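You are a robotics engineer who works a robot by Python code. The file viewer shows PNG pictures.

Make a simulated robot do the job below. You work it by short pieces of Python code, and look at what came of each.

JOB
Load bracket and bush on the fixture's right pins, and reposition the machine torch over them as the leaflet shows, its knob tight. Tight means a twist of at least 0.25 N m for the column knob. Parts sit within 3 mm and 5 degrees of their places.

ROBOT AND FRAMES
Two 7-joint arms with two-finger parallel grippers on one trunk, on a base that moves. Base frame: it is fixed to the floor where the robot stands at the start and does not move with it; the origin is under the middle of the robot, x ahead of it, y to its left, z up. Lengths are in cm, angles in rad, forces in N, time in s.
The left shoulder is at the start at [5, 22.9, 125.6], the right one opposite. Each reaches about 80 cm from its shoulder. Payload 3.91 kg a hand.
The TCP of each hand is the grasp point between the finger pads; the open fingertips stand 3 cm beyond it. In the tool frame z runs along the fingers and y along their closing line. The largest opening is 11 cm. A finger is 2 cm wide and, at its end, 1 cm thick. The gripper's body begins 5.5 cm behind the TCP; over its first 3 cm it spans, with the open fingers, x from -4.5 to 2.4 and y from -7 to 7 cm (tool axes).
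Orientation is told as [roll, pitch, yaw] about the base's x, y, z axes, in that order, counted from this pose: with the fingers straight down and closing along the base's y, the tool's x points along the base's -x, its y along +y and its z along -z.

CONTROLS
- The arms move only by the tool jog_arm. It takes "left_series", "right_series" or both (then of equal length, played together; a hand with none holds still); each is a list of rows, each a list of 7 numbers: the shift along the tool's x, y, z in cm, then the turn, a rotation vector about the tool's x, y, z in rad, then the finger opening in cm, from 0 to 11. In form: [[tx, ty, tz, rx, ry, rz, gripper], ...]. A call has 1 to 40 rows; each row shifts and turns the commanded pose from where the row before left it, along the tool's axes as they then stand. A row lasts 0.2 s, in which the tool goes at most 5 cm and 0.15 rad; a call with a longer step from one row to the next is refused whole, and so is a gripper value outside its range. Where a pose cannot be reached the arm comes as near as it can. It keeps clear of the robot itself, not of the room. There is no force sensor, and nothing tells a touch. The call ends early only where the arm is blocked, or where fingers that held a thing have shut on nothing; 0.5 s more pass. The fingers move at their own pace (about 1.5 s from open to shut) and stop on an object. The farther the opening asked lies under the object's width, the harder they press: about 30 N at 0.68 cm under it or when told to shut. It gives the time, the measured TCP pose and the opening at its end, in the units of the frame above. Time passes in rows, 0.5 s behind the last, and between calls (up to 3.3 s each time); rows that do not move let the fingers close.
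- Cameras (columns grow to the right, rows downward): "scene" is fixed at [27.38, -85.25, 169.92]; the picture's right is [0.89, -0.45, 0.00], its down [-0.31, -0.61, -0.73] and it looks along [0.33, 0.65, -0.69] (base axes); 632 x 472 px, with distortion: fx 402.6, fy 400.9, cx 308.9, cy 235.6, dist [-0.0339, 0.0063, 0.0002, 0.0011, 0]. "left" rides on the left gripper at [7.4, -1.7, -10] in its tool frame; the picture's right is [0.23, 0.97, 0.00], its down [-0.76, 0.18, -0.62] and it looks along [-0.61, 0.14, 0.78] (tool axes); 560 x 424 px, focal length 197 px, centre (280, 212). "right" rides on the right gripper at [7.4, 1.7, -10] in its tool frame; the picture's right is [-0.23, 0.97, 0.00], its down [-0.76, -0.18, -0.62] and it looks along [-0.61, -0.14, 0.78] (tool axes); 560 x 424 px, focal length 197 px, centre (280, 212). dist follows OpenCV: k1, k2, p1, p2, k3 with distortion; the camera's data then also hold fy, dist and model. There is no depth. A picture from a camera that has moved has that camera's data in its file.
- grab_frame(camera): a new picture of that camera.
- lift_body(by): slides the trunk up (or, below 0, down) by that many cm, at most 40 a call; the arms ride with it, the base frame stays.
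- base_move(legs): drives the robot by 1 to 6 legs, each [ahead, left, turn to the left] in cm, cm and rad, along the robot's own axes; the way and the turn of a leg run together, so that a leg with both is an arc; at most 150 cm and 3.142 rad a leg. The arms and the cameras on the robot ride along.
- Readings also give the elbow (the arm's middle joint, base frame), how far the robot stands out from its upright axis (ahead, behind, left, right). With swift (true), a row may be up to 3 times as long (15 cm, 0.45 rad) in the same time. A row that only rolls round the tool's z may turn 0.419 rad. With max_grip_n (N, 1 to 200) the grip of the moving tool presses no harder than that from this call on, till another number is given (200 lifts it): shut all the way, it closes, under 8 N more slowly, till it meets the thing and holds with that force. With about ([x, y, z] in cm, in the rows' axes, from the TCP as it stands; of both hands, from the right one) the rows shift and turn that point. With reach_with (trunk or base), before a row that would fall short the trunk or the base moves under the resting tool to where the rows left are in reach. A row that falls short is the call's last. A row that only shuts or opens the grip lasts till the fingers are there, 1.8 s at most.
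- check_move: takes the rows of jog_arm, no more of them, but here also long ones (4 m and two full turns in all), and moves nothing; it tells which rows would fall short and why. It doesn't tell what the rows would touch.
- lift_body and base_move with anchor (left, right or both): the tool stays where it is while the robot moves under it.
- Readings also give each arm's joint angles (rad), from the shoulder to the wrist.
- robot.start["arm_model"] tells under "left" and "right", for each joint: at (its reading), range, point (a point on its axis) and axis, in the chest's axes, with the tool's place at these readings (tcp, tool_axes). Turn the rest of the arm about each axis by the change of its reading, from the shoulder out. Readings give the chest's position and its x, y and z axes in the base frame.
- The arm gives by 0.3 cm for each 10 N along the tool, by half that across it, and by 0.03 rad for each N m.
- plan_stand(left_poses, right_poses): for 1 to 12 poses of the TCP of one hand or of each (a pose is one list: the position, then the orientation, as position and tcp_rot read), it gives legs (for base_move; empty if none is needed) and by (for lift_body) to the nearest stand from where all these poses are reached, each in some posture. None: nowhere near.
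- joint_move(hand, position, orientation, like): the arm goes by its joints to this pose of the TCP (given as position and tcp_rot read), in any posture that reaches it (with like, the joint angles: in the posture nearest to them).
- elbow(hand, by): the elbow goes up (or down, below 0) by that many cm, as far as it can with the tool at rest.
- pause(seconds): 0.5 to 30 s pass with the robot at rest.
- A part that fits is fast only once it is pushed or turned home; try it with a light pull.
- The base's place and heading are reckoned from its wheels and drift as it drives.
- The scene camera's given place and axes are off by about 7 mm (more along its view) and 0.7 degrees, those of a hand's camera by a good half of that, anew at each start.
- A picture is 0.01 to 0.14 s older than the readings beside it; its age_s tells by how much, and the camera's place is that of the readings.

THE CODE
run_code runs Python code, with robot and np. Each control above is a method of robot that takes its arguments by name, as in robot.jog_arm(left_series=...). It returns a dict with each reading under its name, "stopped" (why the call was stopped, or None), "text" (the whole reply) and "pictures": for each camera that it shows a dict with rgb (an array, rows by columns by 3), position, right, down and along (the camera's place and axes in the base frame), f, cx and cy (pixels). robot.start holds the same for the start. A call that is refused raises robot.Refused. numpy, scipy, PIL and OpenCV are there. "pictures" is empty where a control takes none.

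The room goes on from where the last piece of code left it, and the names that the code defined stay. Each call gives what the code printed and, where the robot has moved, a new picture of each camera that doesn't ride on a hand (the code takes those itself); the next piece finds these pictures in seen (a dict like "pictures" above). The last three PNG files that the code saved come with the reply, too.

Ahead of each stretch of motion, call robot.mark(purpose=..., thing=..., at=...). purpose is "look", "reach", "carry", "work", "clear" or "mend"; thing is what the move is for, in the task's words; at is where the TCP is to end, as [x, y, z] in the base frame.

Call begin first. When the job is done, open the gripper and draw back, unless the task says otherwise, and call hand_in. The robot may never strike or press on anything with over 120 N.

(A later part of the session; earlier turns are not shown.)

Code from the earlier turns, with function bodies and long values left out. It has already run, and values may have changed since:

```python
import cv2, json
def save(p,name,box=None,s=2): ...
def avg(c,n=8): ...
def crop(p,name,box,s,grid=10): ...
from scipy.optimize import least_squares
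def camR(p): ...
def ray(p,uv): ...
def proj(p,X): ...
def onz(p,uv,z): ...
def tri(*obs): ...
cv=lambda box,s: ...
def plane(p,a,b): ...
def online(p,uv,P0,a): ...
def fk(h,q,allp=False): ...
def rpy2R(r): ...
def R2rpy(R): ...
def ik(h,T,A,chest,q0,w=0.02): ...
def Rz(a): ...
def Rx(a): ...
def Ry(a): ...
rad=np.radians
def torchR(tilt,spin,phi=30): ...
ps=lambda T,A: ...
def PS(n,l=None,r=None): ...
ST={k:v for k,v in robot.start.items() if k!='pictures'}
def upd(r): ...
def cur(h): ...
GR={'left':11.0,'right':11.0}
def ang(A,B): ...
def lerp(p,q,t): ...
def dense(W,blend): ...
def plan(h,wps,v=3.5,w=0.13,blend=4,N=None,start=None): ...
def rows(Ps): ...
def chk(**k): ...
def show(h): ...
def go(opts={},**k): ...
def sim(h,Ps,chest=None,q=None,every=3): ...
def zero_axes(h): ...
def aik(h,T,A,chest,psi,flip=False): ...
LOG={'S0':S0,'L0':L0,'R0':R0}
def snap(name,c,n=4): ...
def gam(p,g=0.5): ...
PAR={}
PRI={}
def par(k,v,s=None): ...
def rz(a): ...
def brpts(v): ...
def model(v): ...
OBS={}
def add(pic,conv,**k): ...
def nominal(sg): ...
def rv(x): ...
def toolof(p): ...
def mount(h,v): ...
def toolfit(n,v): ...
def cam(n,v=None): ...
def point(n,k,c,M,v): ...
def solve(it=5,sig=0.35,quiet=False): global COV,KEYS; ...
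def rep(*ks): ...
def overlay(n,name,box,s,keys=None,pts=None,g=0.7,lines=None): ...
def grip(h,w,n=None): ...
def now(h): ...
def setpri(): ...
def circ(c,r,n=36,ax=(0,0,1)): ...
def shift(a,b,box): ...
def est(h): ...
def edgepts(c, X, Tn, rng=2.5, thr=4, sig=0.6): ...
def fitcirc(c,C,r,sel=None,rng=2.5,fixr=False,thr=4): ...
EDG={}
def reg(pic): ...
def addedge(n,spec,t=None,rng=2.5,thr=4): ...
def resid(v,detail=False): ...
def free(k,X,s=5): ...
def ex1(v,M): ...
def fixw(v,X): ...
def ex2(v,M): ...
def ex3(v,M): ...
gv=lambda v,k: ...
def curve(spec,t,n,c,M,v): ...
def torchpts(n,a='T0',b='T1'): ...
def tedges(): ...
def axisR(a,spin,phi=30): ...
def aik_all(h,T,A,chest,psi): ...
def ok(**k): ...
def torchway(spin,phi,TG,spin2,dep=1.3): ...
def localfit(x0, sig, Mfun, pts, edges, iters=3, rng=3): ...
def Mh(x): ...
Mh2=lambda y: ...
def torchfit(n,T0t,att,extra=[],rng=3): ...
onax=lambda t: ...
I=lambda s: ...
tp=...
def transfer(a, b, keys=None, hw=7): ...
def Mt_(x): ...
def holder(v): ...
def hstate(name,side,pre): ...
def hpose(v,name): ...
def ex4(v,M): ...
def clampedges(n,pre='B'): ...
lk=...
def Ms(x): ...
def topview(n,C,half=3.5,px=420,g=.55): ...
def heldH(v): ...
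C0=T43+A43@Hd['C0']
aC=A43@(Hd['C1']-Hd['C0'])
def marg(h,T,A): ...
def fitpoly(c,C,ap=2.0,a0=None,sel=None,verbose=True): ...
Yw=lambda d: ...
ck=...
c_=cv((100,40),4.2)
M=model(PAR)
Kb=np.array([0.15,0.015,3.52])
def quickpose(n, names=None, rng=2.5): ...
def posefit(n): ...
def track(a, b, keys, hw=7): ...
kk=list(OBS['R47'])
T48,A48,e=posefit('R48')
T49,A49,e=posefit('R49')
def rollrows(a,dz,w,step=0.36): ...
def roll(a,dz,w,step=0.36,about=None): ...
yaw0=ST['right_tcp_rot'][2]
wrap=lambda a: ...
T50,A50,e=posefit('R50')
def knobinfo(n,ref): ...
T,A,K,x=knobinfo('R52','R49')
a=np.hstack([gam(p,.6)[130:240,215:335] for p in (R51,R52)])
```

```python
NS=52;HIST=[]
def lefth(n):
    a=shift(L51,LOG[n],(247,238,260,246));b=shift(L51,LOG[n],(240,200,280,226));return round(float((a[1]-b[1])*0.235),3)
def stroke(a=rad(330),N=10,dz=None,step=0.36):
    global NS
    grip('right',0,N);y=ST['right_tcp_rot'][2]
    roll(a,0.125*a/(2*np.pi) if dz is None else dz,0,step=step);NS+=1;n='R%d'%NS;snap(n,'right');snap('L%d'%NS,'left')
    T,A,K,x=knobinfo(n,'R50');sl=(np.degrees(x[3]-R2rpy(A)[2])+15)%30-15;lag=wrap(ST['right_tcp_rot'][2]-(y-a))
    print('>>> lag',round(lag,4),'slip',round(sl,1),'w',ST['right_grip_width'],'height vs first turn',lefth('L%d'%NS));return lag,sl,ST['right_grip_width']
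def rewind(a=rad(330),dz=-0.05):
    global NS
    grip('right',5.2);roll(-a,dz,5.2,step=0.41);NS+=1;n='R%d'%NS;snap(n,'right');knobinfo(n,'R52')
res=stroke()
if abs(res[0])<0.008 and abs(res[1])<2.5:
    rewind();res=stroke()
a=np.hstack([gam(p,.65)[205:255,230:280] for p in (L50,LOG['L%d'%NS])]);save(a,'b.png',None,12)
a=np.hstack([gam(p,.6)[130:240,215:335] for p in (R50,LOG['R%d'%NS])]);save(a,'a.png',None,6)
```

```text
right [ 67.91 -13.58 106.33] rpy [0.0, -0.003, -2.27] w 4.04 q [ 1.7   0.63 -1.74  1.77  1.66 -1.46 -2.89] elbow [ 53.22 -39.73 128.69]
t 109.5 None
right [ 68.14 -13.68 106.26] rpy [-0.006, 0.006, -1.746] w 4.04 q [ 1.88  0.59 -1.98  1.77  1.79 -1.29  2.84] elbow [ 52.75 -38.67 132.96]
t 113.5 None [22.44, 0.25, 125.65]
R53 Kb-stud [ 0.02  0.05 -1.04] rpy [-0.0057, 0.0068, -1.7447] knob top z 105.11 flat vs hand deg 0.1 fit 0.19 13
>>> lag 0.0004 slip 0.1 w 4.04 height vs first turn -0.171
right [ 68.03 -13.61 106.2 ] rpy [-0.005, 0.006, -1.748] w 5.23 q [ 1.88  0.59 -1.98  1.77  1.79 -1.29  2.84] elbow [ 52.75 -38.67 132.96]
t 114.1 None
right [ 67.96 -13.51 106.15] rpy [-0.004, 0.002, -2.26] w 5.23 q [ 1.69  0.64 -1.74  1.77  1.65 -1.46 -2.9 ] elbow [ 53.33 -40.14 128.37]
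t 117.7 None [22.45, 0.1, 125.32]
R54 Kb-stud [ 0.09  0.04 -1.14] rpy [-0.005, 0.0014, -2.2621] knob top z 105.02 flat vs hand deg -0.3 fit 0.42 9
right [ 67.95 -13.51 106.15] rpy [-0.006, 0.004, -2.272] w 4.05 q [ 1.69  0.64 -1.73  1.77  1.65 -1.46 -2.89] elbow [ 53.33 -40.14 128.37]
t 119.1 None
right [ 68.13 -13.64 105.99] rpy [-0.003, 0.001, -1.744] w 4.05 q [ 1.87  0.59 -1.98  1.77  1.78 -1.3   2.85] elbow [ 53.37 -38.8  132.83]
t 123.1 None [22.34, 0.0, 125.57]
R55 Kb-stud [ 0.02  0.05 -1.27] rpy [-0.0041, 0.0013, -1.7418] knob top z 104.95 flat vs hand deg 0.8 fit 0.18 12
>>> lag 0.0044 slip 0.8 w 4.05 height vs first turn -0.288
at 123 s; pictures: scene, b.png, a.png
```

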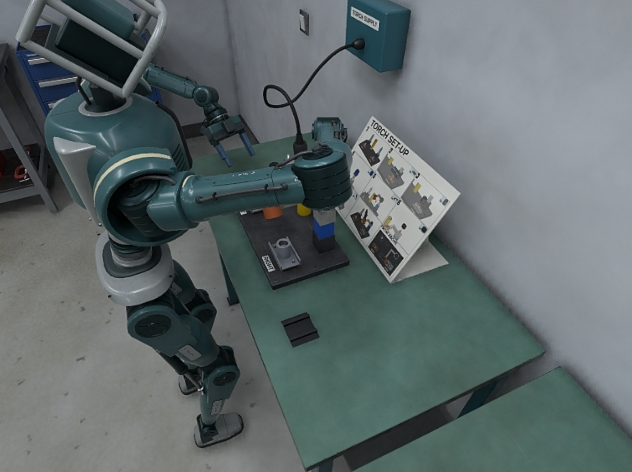

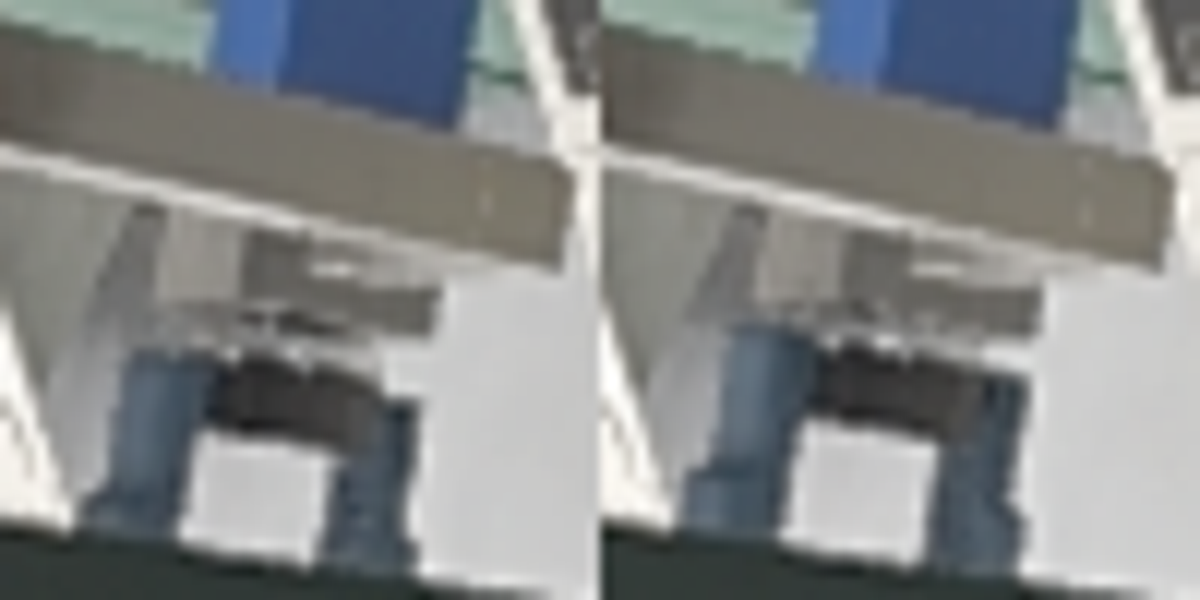

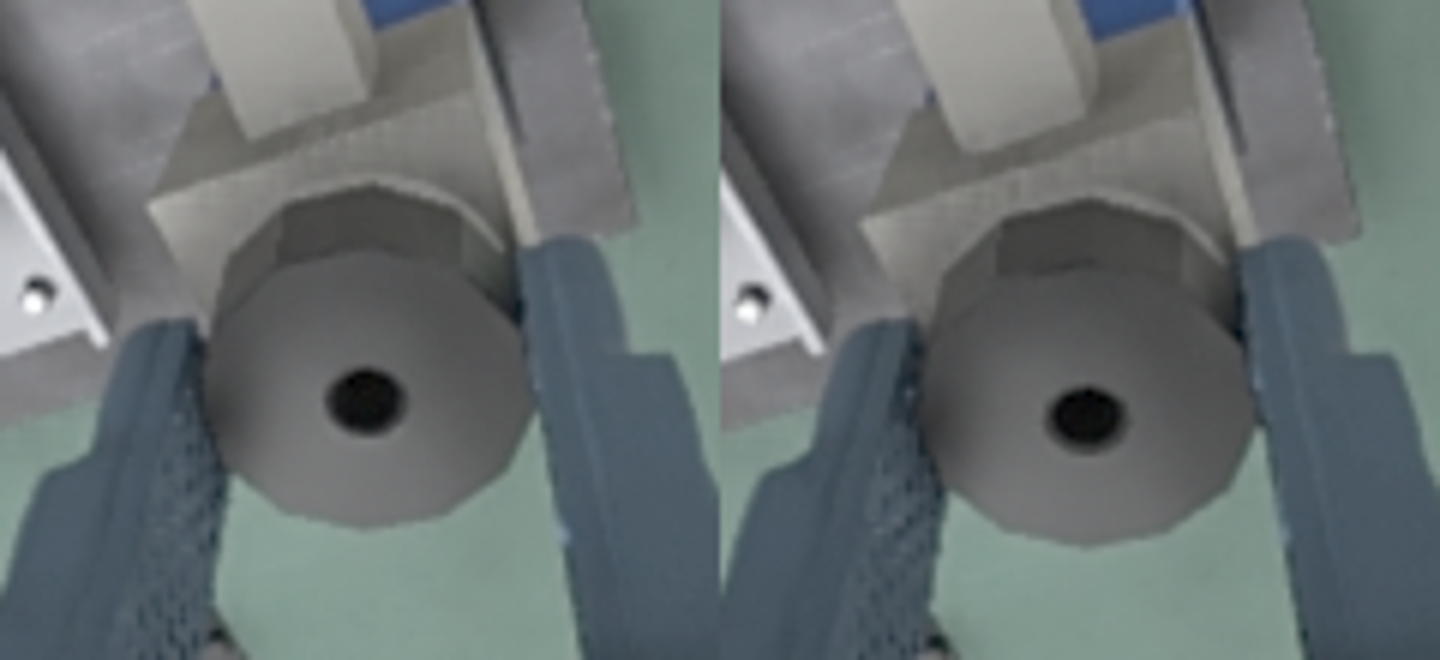

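```python
def rew():
    T,A=toolfit('R%d'%NS,PAR);top=105.23+lefth('L%d'%NS);rewind(dz=float(np.clip(T[2]-(top+1.45),-0.4,0.1)))
rew();res=stroke()
if abs(res[0])<0.008 and abs(res[1])<2.5 and res[2]<4.08:
    rew();res=stroke()
a=np.hstack([gam(p,.65)[205:255,230:280] for p in (L55,LOG['L%d'%NS])]);save(a,'b.png',None,12)
a=np.hstack([gam(p,.6)[130:240,215:335] for p in (R55,LOG['R%d'%NS])]);save(a,'a.png',None,6)
```

```text
right [ 68.05 -13.67 106.16] rpy [-0.003, 0.001, -1.745] w 5.21 q [ 1.87  0.59 -1.97  1.77  1.78 -1.3   2.84] elbow [ 53.37 -38.8  132.83]
t 123.6 None
right [ 67.88 -13.62 106.48] rpy [-0.004, 0.002, -2.262] w 5.21 q [ 1.71  0.63 -1.75  1.77  1.66 -1.45 -2.9 ] elbow [ 53.31 -39.58 128.82]
t 127.2 None [22.46, -0.01, 125.43]
R56 Kb-stud [ 0.1  -0.02 -0.98] rpy [-0.0037, 0.0002, -2.2626] knob top z 104.88 flat vs hand deg 0.3 fit 0.5 9
right [ 67.84 -13.58 106.48] rpy [-0.004, 0.002, -2.26] w 4.02 q [ 1.71  0.63 -1.75  1.77  1.66 -1.45 -2.9 ] elbow [ 53.31 -39.58 128.82]
t 128.6 None
right [ 68.01 -13.56 106.11] rpy [-0.003, 0.006, -1.747] w 4.02 q [ 1.87  0.59 -1.97  1.77  1.78 -1.3   2.84] elbow [ 53.01 -38.76 132.91]
t 132.7 None [22.41, -0.04, 125.64]
R57 Kb-stud [ 0.01  0.07 -1.08] rpy [-0.0036, 0.0054, -1.7455] knob top z 104.86 flat vs hand deg 1.2 fit 0.21 13
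>>> lag -0.0106 slip 1.2 w 4.02 height vs first turn -0.499
at 133 s; pictures: scene, b.png, a.png
```

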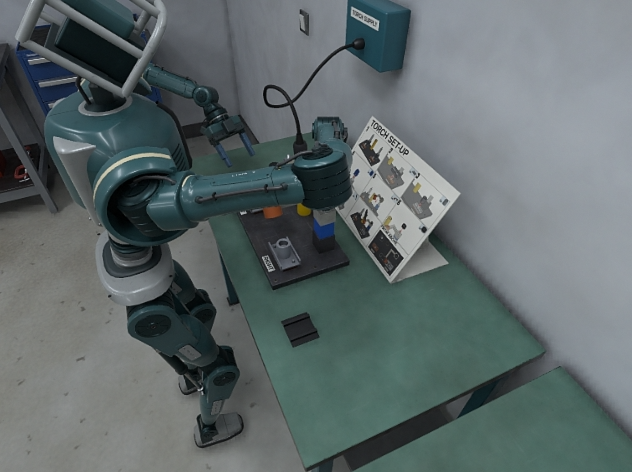

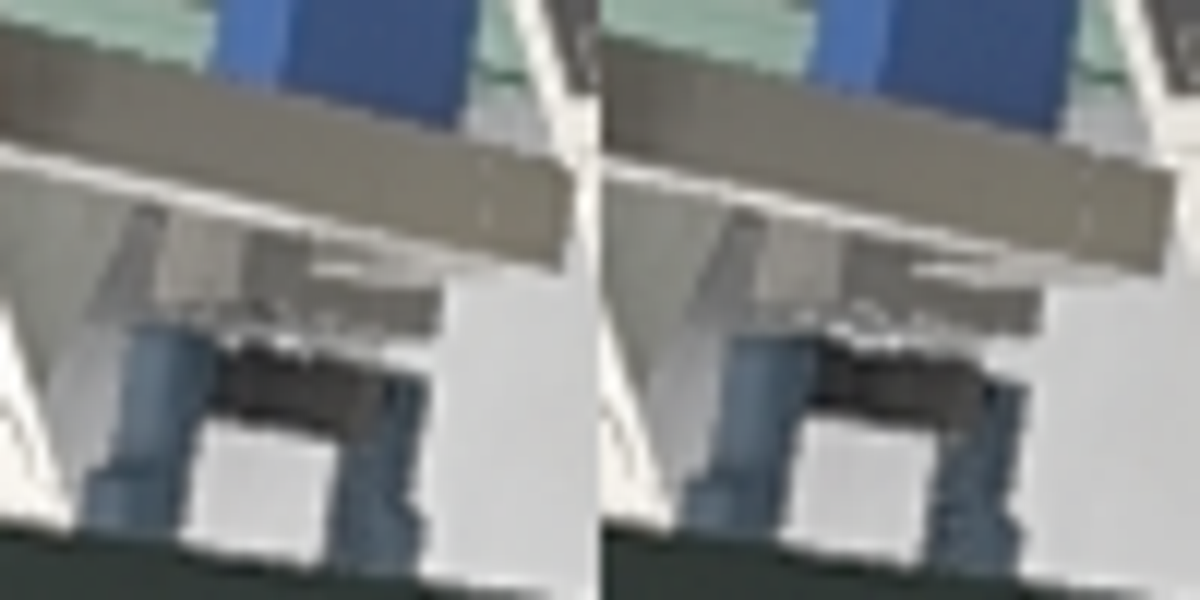

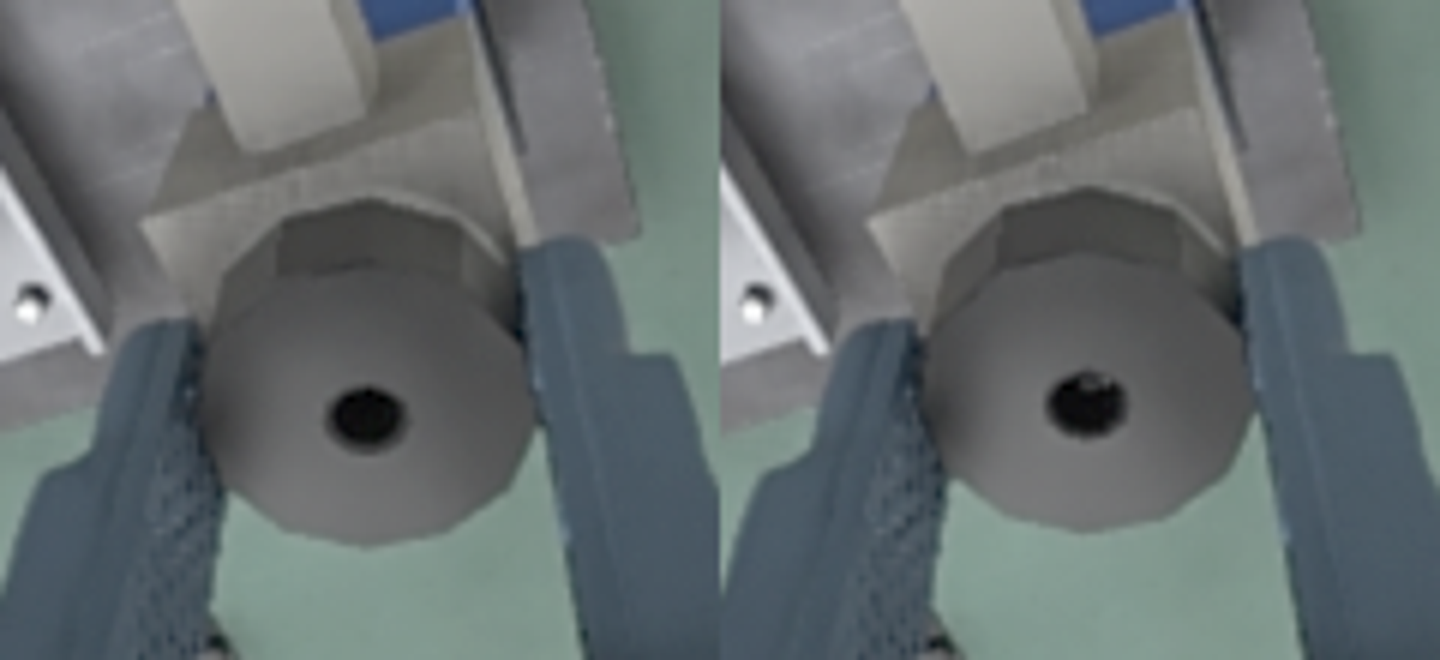

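```python
grip('right',5.2);snap('R58','right');snap('L58','left');knobinfo('R58','R50')
roll(-rad(210),0.0,5.2,step=0.41);YC=-1.746+rad(210)
grip('right',0,14);NS=58
def tstep(a,step=0.2):
    global YC,NS
    roll(a,0.125*a/(2*np.pi),0,step=step);YC-=a;NS+=1;n='R%d'%NS;snap(n,'right');snap('L%d'%NS,'left');c=cam(n)
    u=OBS['R45']['knobR']+shift(R45,LOG[n],(265,187,288,207));K=onz(c,u,104.8);y=R2rpy(c['A'])[2]
    x=fitpoly(c,K,sel=lambda t:abs(wrap(t-y))<1.2,verbose=False);sl=(np.degrees(x[3]-y)+15)%30-15
    lag=(wrap(ST['right_tcp_rot'][2]-YC)+wrap(y-YC))/2
    print('>>>',n,'lag',round(wrap(ST['right_tcp_rot'][2]-YC),4),round(wrap(y-YC),4),'slip',round(sl,1),'w',ST['right_grip_width']);return lag,sl
res=tstep(rad(50))
a=np.hstack([gam(p,.6)[130:240,215:335] for p in (R57,LOG['R%d'%NS])]);save(a,'a.png',None,6)
a=np.hstack([gam(p,.65)[190:255,200:280] for p in (L58,LOG['L%d'%NS])]);save(a,'b.png',None,9)
```

```text
right [ 67.99 -13.64 106.22] rpy [-0.002, 0.005, -1.75] w 5.23 q [ 1.87  0.59 -1.97  1.77  1.78 -1.29  2.84] elbow [ 53.29 -38.57 132.7 ]
t 133.2 None
R58 Kb-stud [ 0.12  0.02 -1.18] rpy [-0.0029, 0.0042, -1.7482] knob top z 104.95 flat vs hand deg 1.7 fit 0.23 12
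right [ 68.   -13.35 106.2 ] rpy [0.005, -0.004, 1.921] w 5.23 q [ 1.74  0.61 -1.8   1.76  1.69 -1.42 -0.8 ] elbow [ 53.6  -39.26 129.91]
t 135.8 None [22.44, 0.08, 125.57]
right [ 67.96 -13.37 106.29] rpy [0.0, -0.003, 1.921] w 4.02 q [ 1.74  0.62 -1.8   1.77  1.69 -1.41 -0.8 ] elbow [ 53.35 -39.24 129.85]
t 137.2 None
right [ 68.13 -13.45 106.19] rpy [0.0, -0.007, 1.047] w 4.02 q [ 1.77  0.62 -1.83  1.77  1.7  -1.39  0.07] elbow [ 53.26 -39.   130.49]
t 138.8 None [22.44, 0.19, 125.4]
>>> R59 lag 0.0005 -0.0001 slip 0.4 w 4.02
at 139 s; pictures: scene, a.png, b.png
```

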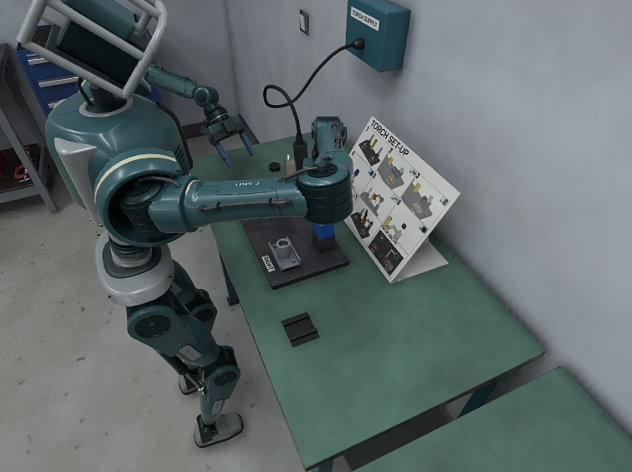

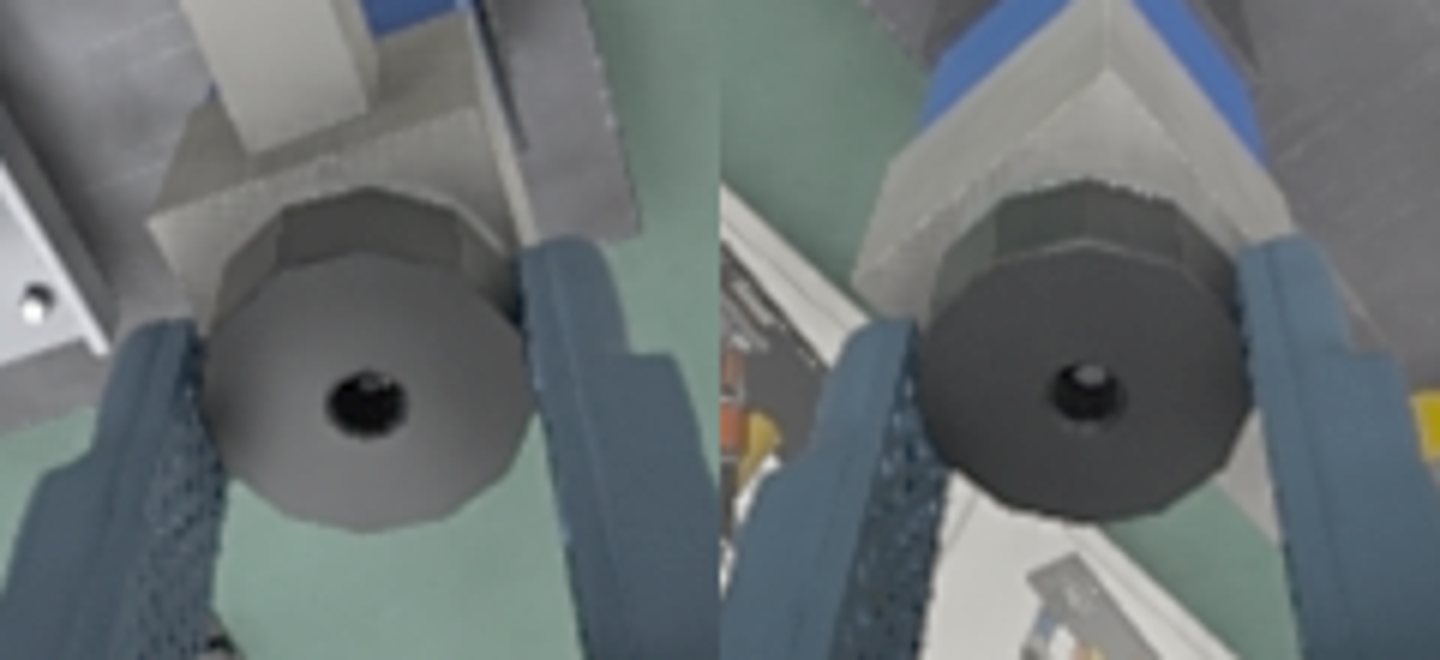

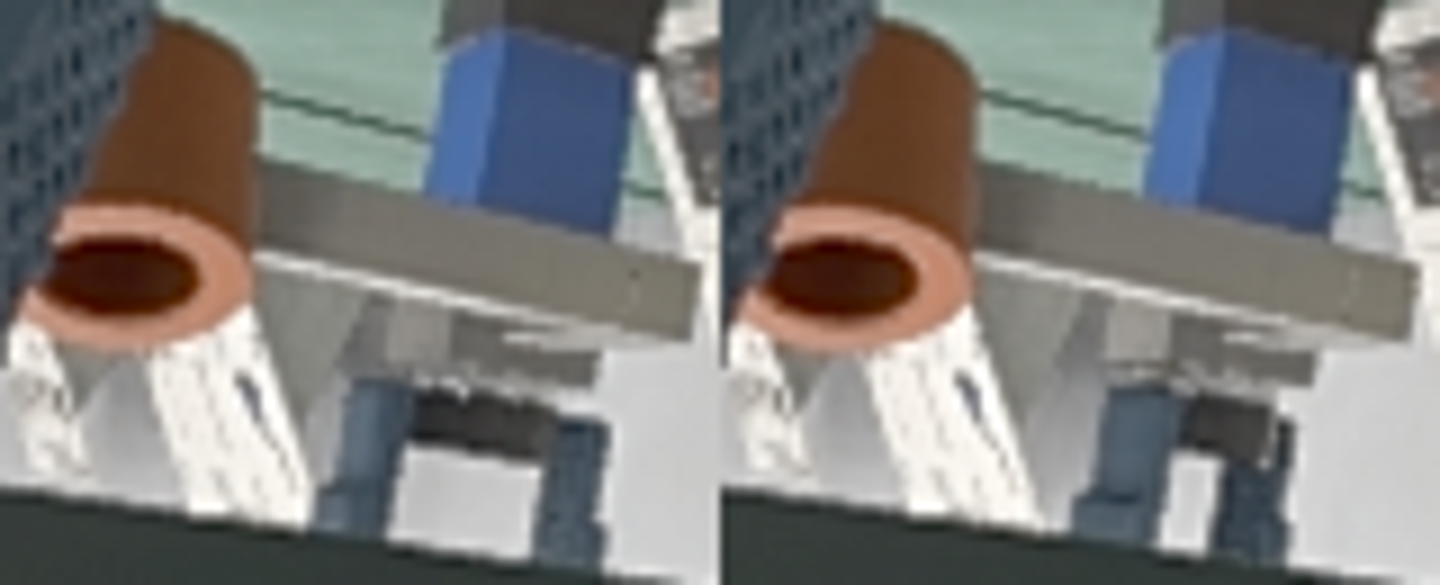

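```python
res=tstep(rad(77))
if abs(res[0])<0.007 and abs(res[1])<3 and ST['right_grip_width']<4.07:res=tstep(rad(83))
a=np.hstack([gam(p,.6)[130:240,215:335] for p in (R57,LOG['R%d'%NS])]);save(a,'a.png',None,6)
a=np.hstack([gam(p,.65)[190:255,200:280] for p in (L57,LOG['L%d'%NS])]);save(a,'b.png',None,9)
for n in ['L53','L55','L57','L58','L%d'%NS]:
    b=shift(L51,LOG[n],(248,168,280,200));print(n,'knob',shift(L51,LOG[n],(248,238,259,245))-b,'clamp',shift(L51,LOG[n],(208,208,230,228))-b)
```

```text
right [ 68.2  -13.58 106.27] rpy [0.003, 0.0, -0.281] w 4.02 q [ 1.82  0.61 -1.9   1.77  1.74 -1.35  1.39] elbow [ 53.19 -38.86 131.68]
t 140.9 None [22.43, 0.15, 125.45]
>>> R60 lag 0.0164 0.0179 slip 1.3 w 4.02
L53 knob [-1.65 -0.67] clamp [-0.06  0.14]
L55 knob [-1.52 -1.23] clamp [-0.02  0.03]
L57 knob [-1.54 -1.67] clamp [-0.03  1.26]
L58 knob [-0.42 -1.45] clamp [-0.08  1.16]
L60 knob [ 1.38 -1.74] clamp [0.14 1.92]
at 141 s; pictures: scene, a.png, b.png
```

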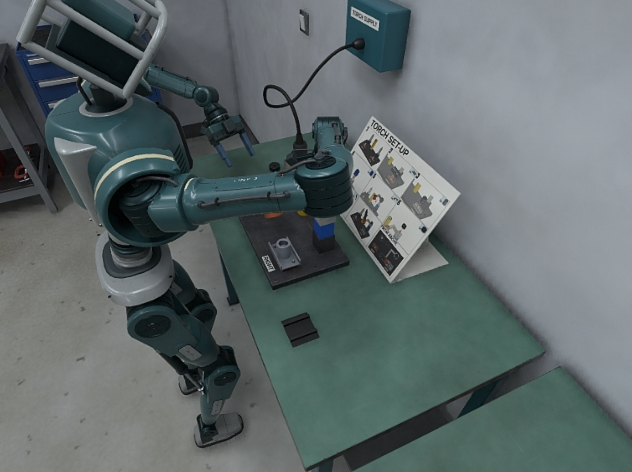

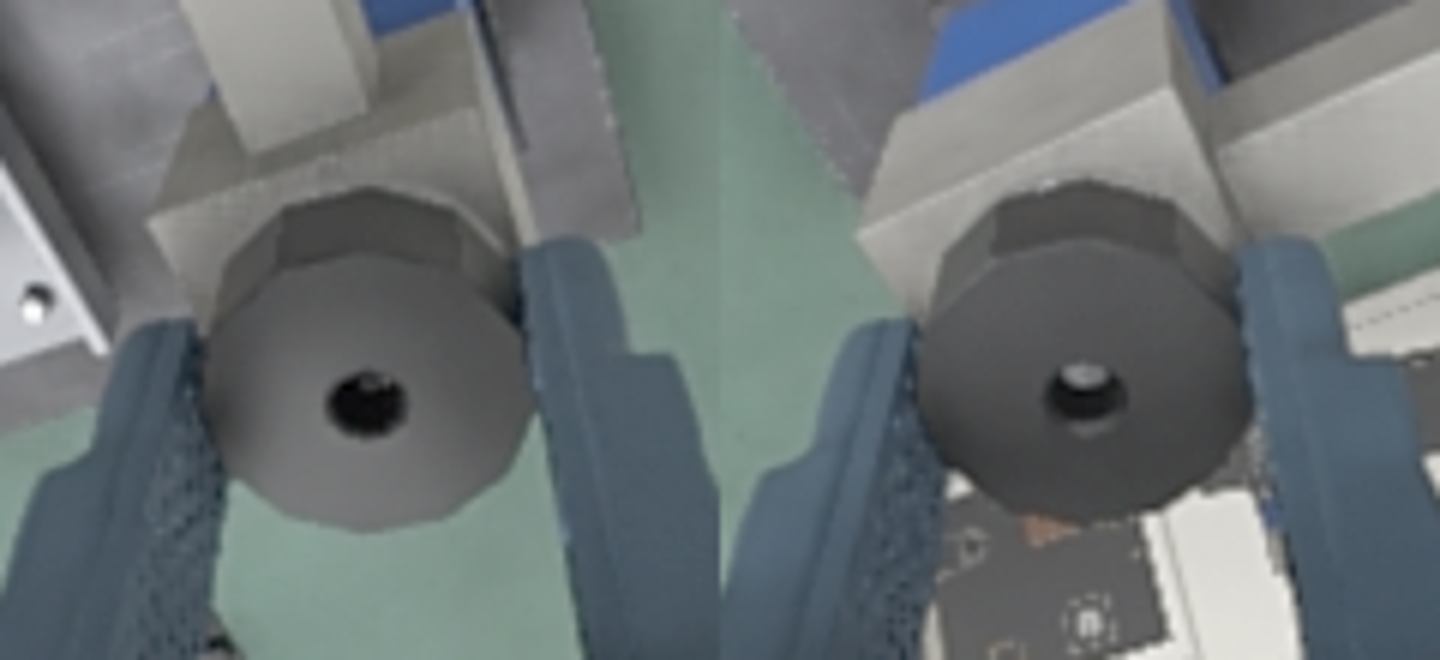

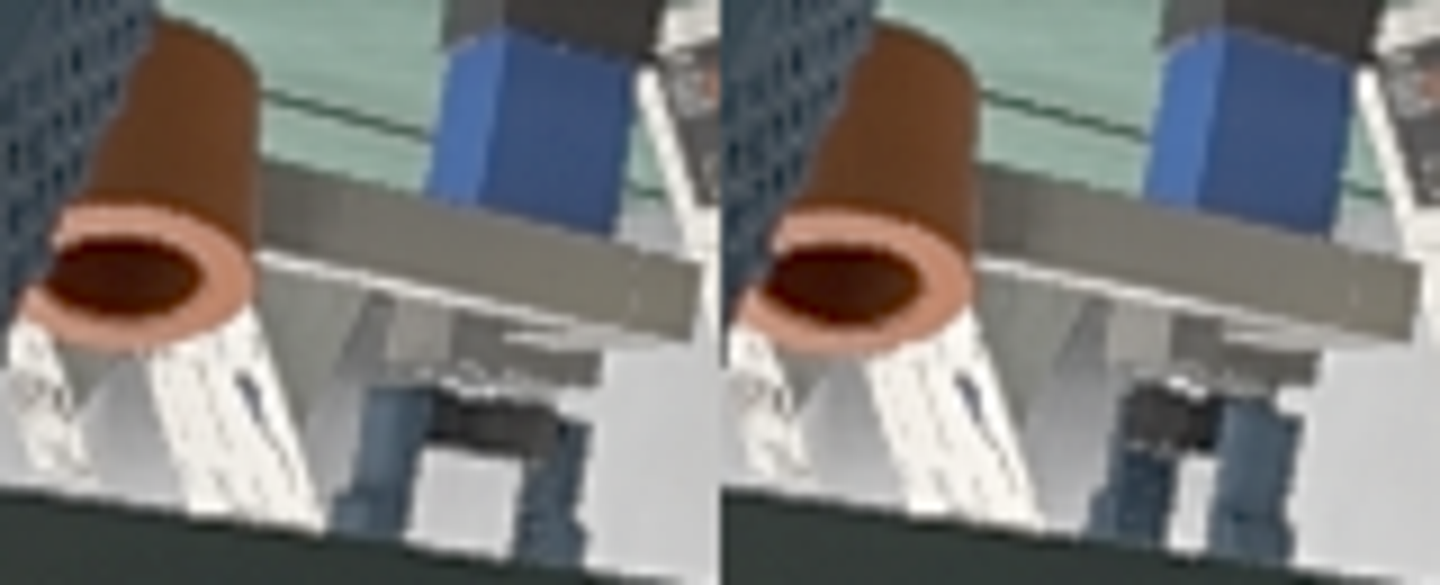

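```python
res=tstep(rad(8),step=0.1)
a=np.hstack([gam(p,.6)[130:240,215:335] for p in (R60,LOG['R%d'%NS])]);save(a,'a.png',None,6)
```

```text
right [ 68.21 -13.62 106.27] rpy [0.002, 0.002, -0.424] w 4.06 q [ 1.82  0.6  -1.9   1.76  1.74 -1.35  1.53] elbow [ 53.38 -38.88 131.37]
t 141.9 None [22.48, 0.1, 125.64]
>>> R61 lag 0.013 0.0154 slip 4.4 w 4.06
at 142 s; pictures: scene, a.png
```

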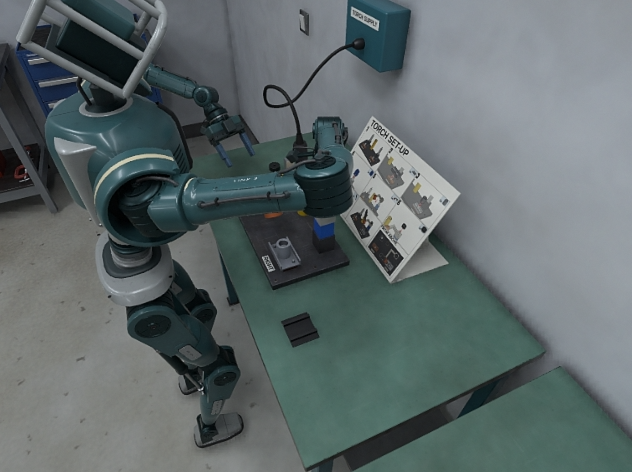

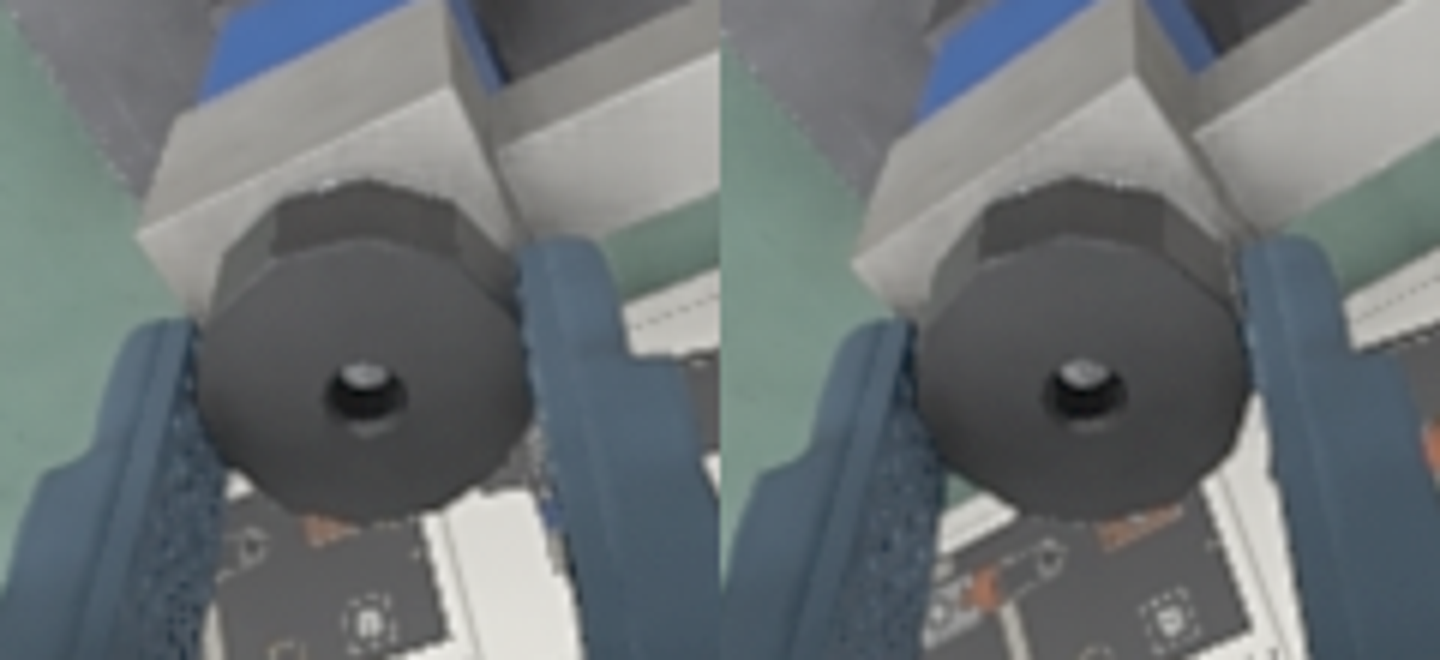

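```python
snap('R61b','right')
robot.mark(purpose='clear',thing='column knob',at=list(map(float,ST['right_position'])))
grip('right',6.0);snap('R62','right');snap('L62','left');snap('S62','scene')
def relrot(a,b):
    f=lambda p:cv2.cvtColor(p['rgb'],cv2.COLOR_RGB2GRAY);ca=cam(a);mask=np.zeros((424,560),np.uint8);mask[5:225,5:555]=255;mask[120:,190:380]=0
    p0=cv2.goodFeaturesToTrack(f(LOG[a]),150,0.01,7,mask=mask);p1,s,_=cv2.calcOpticalFlowPyrLK(f(LOG[a]),f(LOG[b]),p0,None,winSize=(13,13))
    p0=p0[s[:,0]>0,0]+.5;p1=p1[s[:,0]>0,0]+.5;X=np.array([onz(ca,u,88.5) for u in p0])
    def g(x):
        R=rv(x[3:]);q=dict(ca);q['position']=ca['T']+x[:3]+R@(ca['position']-ca['T'])
        for k in('right','down','along'):q[k]=R@ca[k]
        return np.r_[(proj(q,X)-p1).ravel(),x[:3]]
    return least_squares(g,np.zeros(6),loss='cauchy',f_scale=0.2).x
x=relrot('R61b','R62');print('spring-back',x[:3],1000*x[3:],'-> N m',-x[5]/0.03)
transfer('R19','R28',[k for k in OBS['R19'] if k[:2] not in('sl','sp')]);posefit('R28')
def Mp(x):
    p=M['tube']+x[:3];a=np.array([x[3],x[4],1.]);return {'T0':p,'T1':p+a/np.linalg.norm(a)}
ed=[(n,('s','T0','T1',r,sd),np.linspace(t0,t1,4)) for n in('R36','R28','S45') for sd in(-1,1) for r,t0,t1 in[('r_g',2,5.5),('r_h',6.6,10)]]
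x=localfit(np.zeros(5),np.array([.2,.2,.03,.04,.04]),Mp,[],ed,rng=5);mp=Mp(x);ap=mp['T1']-mp['T0']
overlay('R62','a.png',(100,0,520,270),3.6,g=.65,keys=ck)
overlay('R28','b.png',(380,140,560,330),4,g=.6,pts=tp('R28',mp))
```

```text
right [ 68.22 -13.62 106.27] rpy [-0.001, 0.002, -0.43] w 5.99 q [ 1.82  0.6  -1.9   1.76  1.74 -1.35  1.54] elbow [ 53.38 -38.88 131.37]
t 142.5 None
spring-back [0.01 0.03 0.02] [-0.72  0.1  -8.47] -> N m 0.2823099503417907
fit [-0.1543, 0.1843, -0.0004, -0.0516, 0.0566] sd [0.0188, 0.0149, 0.03, 0.0028, 0.0022] med 0.08 max 0.41 53
at 143 s; pictures: scene, a.png, b.png
```

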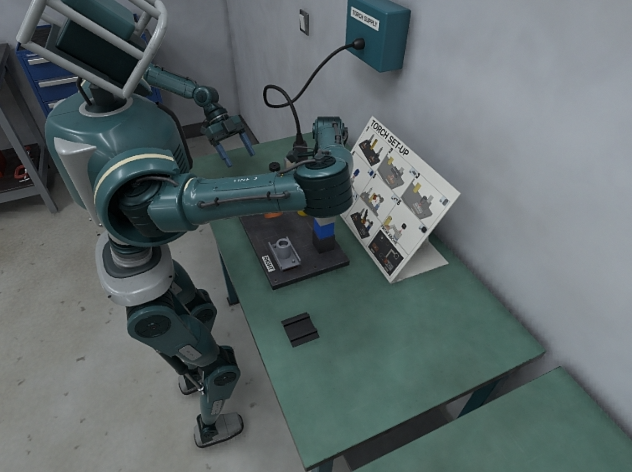

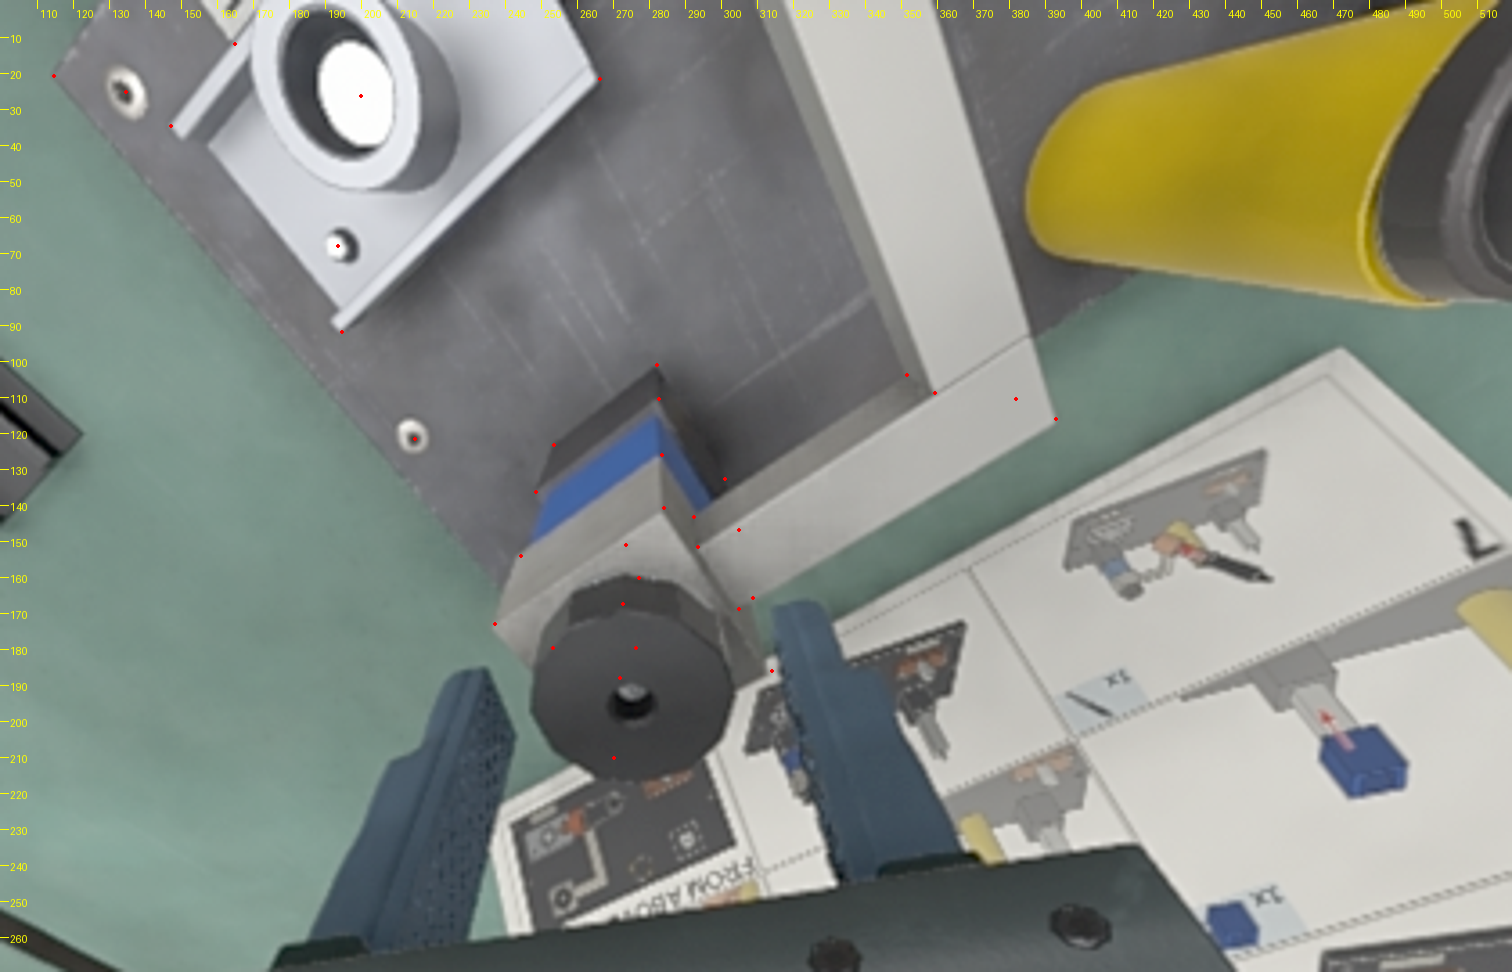

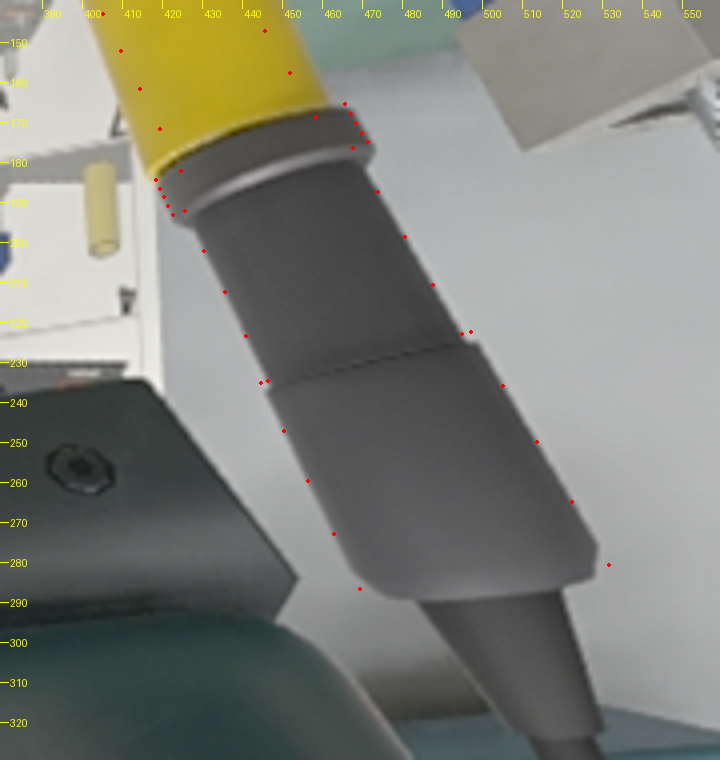

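```python
print('creep before release',1000*relrot('R61','R61b')[5])
YC=(ST['right_tcp_rot'][2]+R2rpy(toolof(R62)[1])[2])/2;NS=62
robot.mark(purpose='work',thing='column knob',at=list(map(float,ST['right_position'])))
grip('right',0,26);snap('R62c','right');print('on closing',1000*relrot('R62','R62c')[5])
res=tstep(rad(20),step=0.1)
a=np.hstack([gam(p,.6)[130:240,215:335] for p in (R62c,LOG['R%d'%NS])]);save(a,'a.png',None,6)
```

```text
creep before release 0.015114611115334629
right [ 68.22 -13.62 106.27] rpy [0.0, 0.001, -0.432] w 4.08 q [ 1.82  0.6  -1.9   1.76  1.74 -1.35  1.54] elbow [ 53.38 -38.88 131.37]
t 143.7 None
on closing -0.5884238288260955
right [ 68.16 -13.69 106.23] rpy [0.001, -0.001, -0.779] w 4.05 q [ 1.84  0.6  -1.93  1.77  1.75 -1.33  1.88] elbow [ 53.16 -38.86 131.58]
t 145.2 None [22.48, 0.07, 125.61]
>>> R63 lag -0.0 0.0022 slip -4.5 w 4.05
at 145 s; pictures: scene, a.png
```

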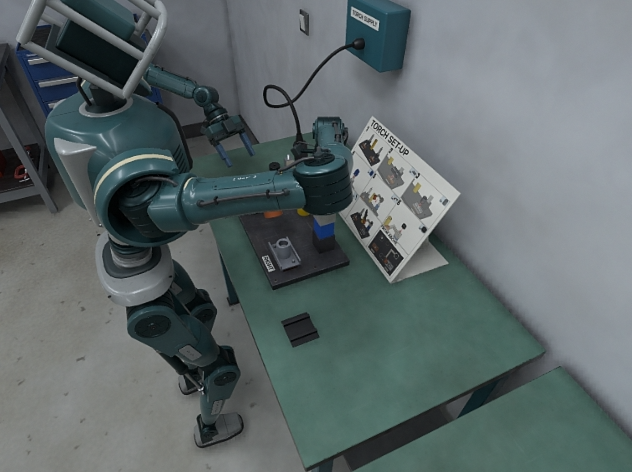

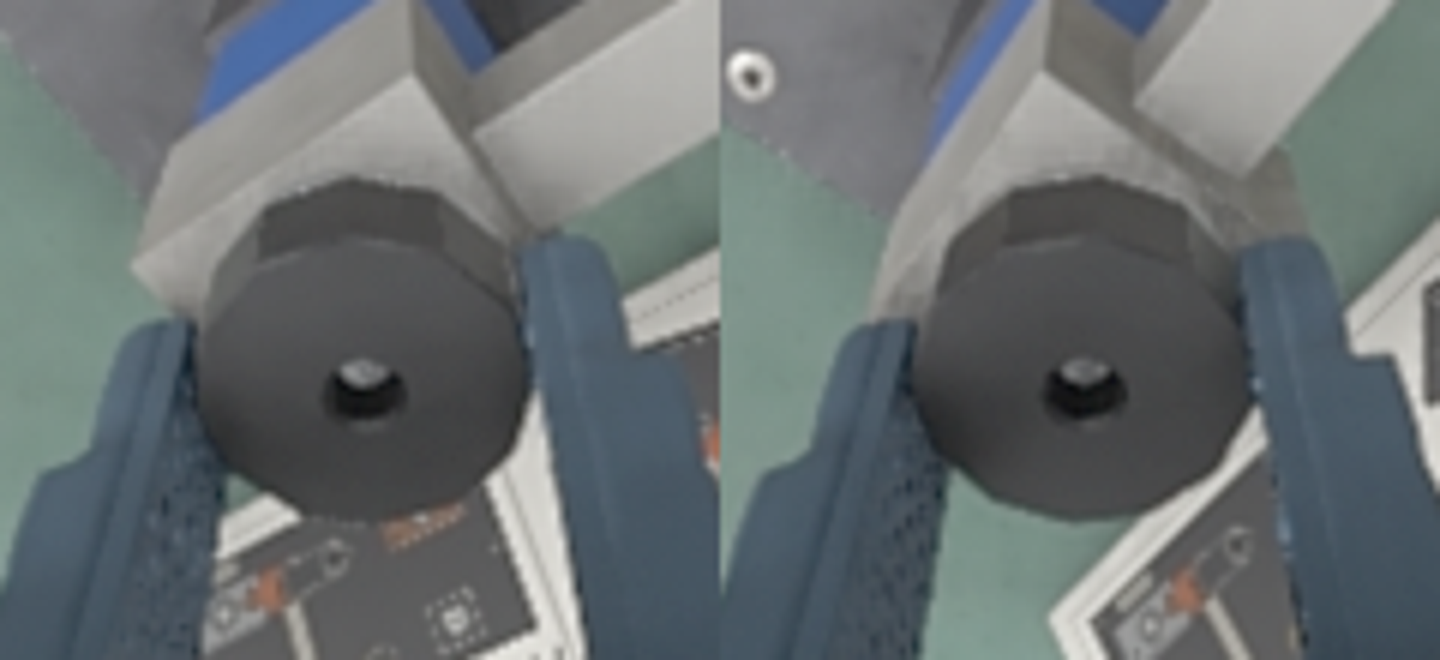

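```python
def roll(a,dz,w,step=0.36,about=None):
    r=upd(robot.jog_arm(right_series=rollrows(a,dz,w,step),about=[float(x) for x in (Kb if about is None else about)],max_grip_n=200));GR['right']=w;show('right');print('t',r['time'],r['stopped'],r['chest position'])
res=tstep(rad(11),step=0.08)
a=np.hstack([gam(p,.6)[130:240,215:335] for p in (R63,LOG['R%d'%NS])]);save(a,'a.png',None,6)
```

```text
right [ 68.03 -13.67 106.23] rpy [-0.004, 0.0, -0.947] w 4.03 q [ 1.84  0.6  -1.93  1.77  1.76 -1.33  2.05] elbow [ 53.52 -38.54 132.03]
t 146.2 None [22.48, 0.07, 125.6]
>>> R64 lag 0.024 0.024 slip 6.2 w 4.03
at 146 s; pictures: scene, a.png
```

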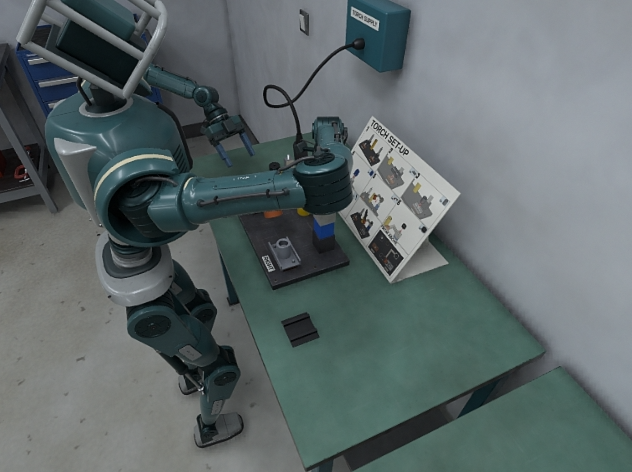

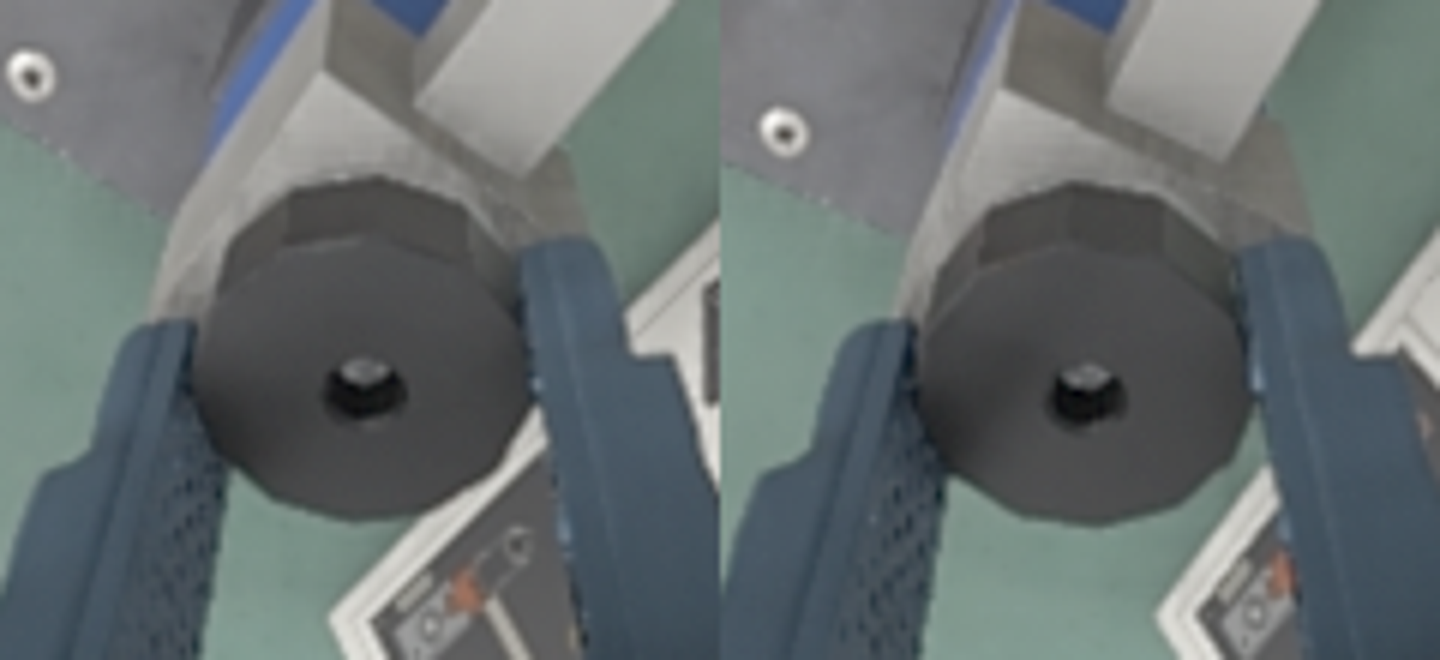

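```python
snap('R64b','right')
robot.mark(purpose='clear',thing='column knob',at=list(map(float,np.array(ST['right_position'])+[0,0,5])))
grip('right',6.4);snap('R65','right');snap('L65','left')
x=relrot('R64b','R65');print('spring-back',x[:3],1000*x[3:],'-> N m',-x[5]/0.03)
st=est('right');TG=8.3;P0=mp['T0']+[0,0,0.1]
Ag=axisR(ap,24);Tg=P0+TG*ap-1.4*Ag[:,2];pre=Tg-6.5*Ag[:,2]
p1=plan('right',[(st[0]+[-0.5,0,5],None),(pre+[-1,-2.5,0.3],lerp((pre,st[1],0),(pre,Ag,0),0.93)[1],7.4),(pre,Ag,7.4)],start=st,blend=[2.5,2],v=3,w=0.12)
Av=axisR([0,0,1.],24);g0=M['tube']+[0,0,TG]-1.4*Av[:,2];Af=axisR(aC,34);gf=C0+TG*aC-1.4*Af[:,2]
t=ok(right=p1+[(X,A_,7) for X,A_ in [(Tg,Ag),(g0+[0,0,1],Av),(g0+[0,0,8],Av),(g0+[0,0,16.5],Av),((g0+[0,0,16.5]+gf+15*aC)/2,lerp((pre,Av,0),(pre,Af,0),.5)[1]),(gf+15*aC,Af),(gf+10*aC,Af),(gf+5*aC,Af),(gf,Af),(gf-6*Af[:,2],Af)]]);print(t,len(p1))
if t.startswith('every'):
    robot.mark(purpose='reach',thing='machine torch',at=list(map(float,Tg)))
    go(right=p1);snap('R66','right');snap('S66','scene');snap('L66','left')
    overlay('R66','a.png',(0,0,560,280),2.7,g=.6,pts=tp('R66',{'T0':P0,'T1':P0+ap}),keys=lk+ck)
```

```text
right [ 68.06 -13.64 106.27] rpy [0.006, 0.002, -0.976] w 6.45 q [ 1.84  0.6  -1.93  1.77  1.75 -1.33  2.08] elbow [ 53.37 -38.93 131.87]
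t 146.9 None
spring-back [-0.05  0.1   0.06] [  4.24  -8.47 -27.21] -> N m 0.9071645502016711
right hand would fall short: row 27 (row 27: the arm would meet the robot's body; short by 3.4 cm and 0.0 rad; the last pose is in reach with the trunk moved by -40.0 cm; with reach_with the robot looks for a place from which the rows are in reach) 18
at 147 s; pictures: scene
```

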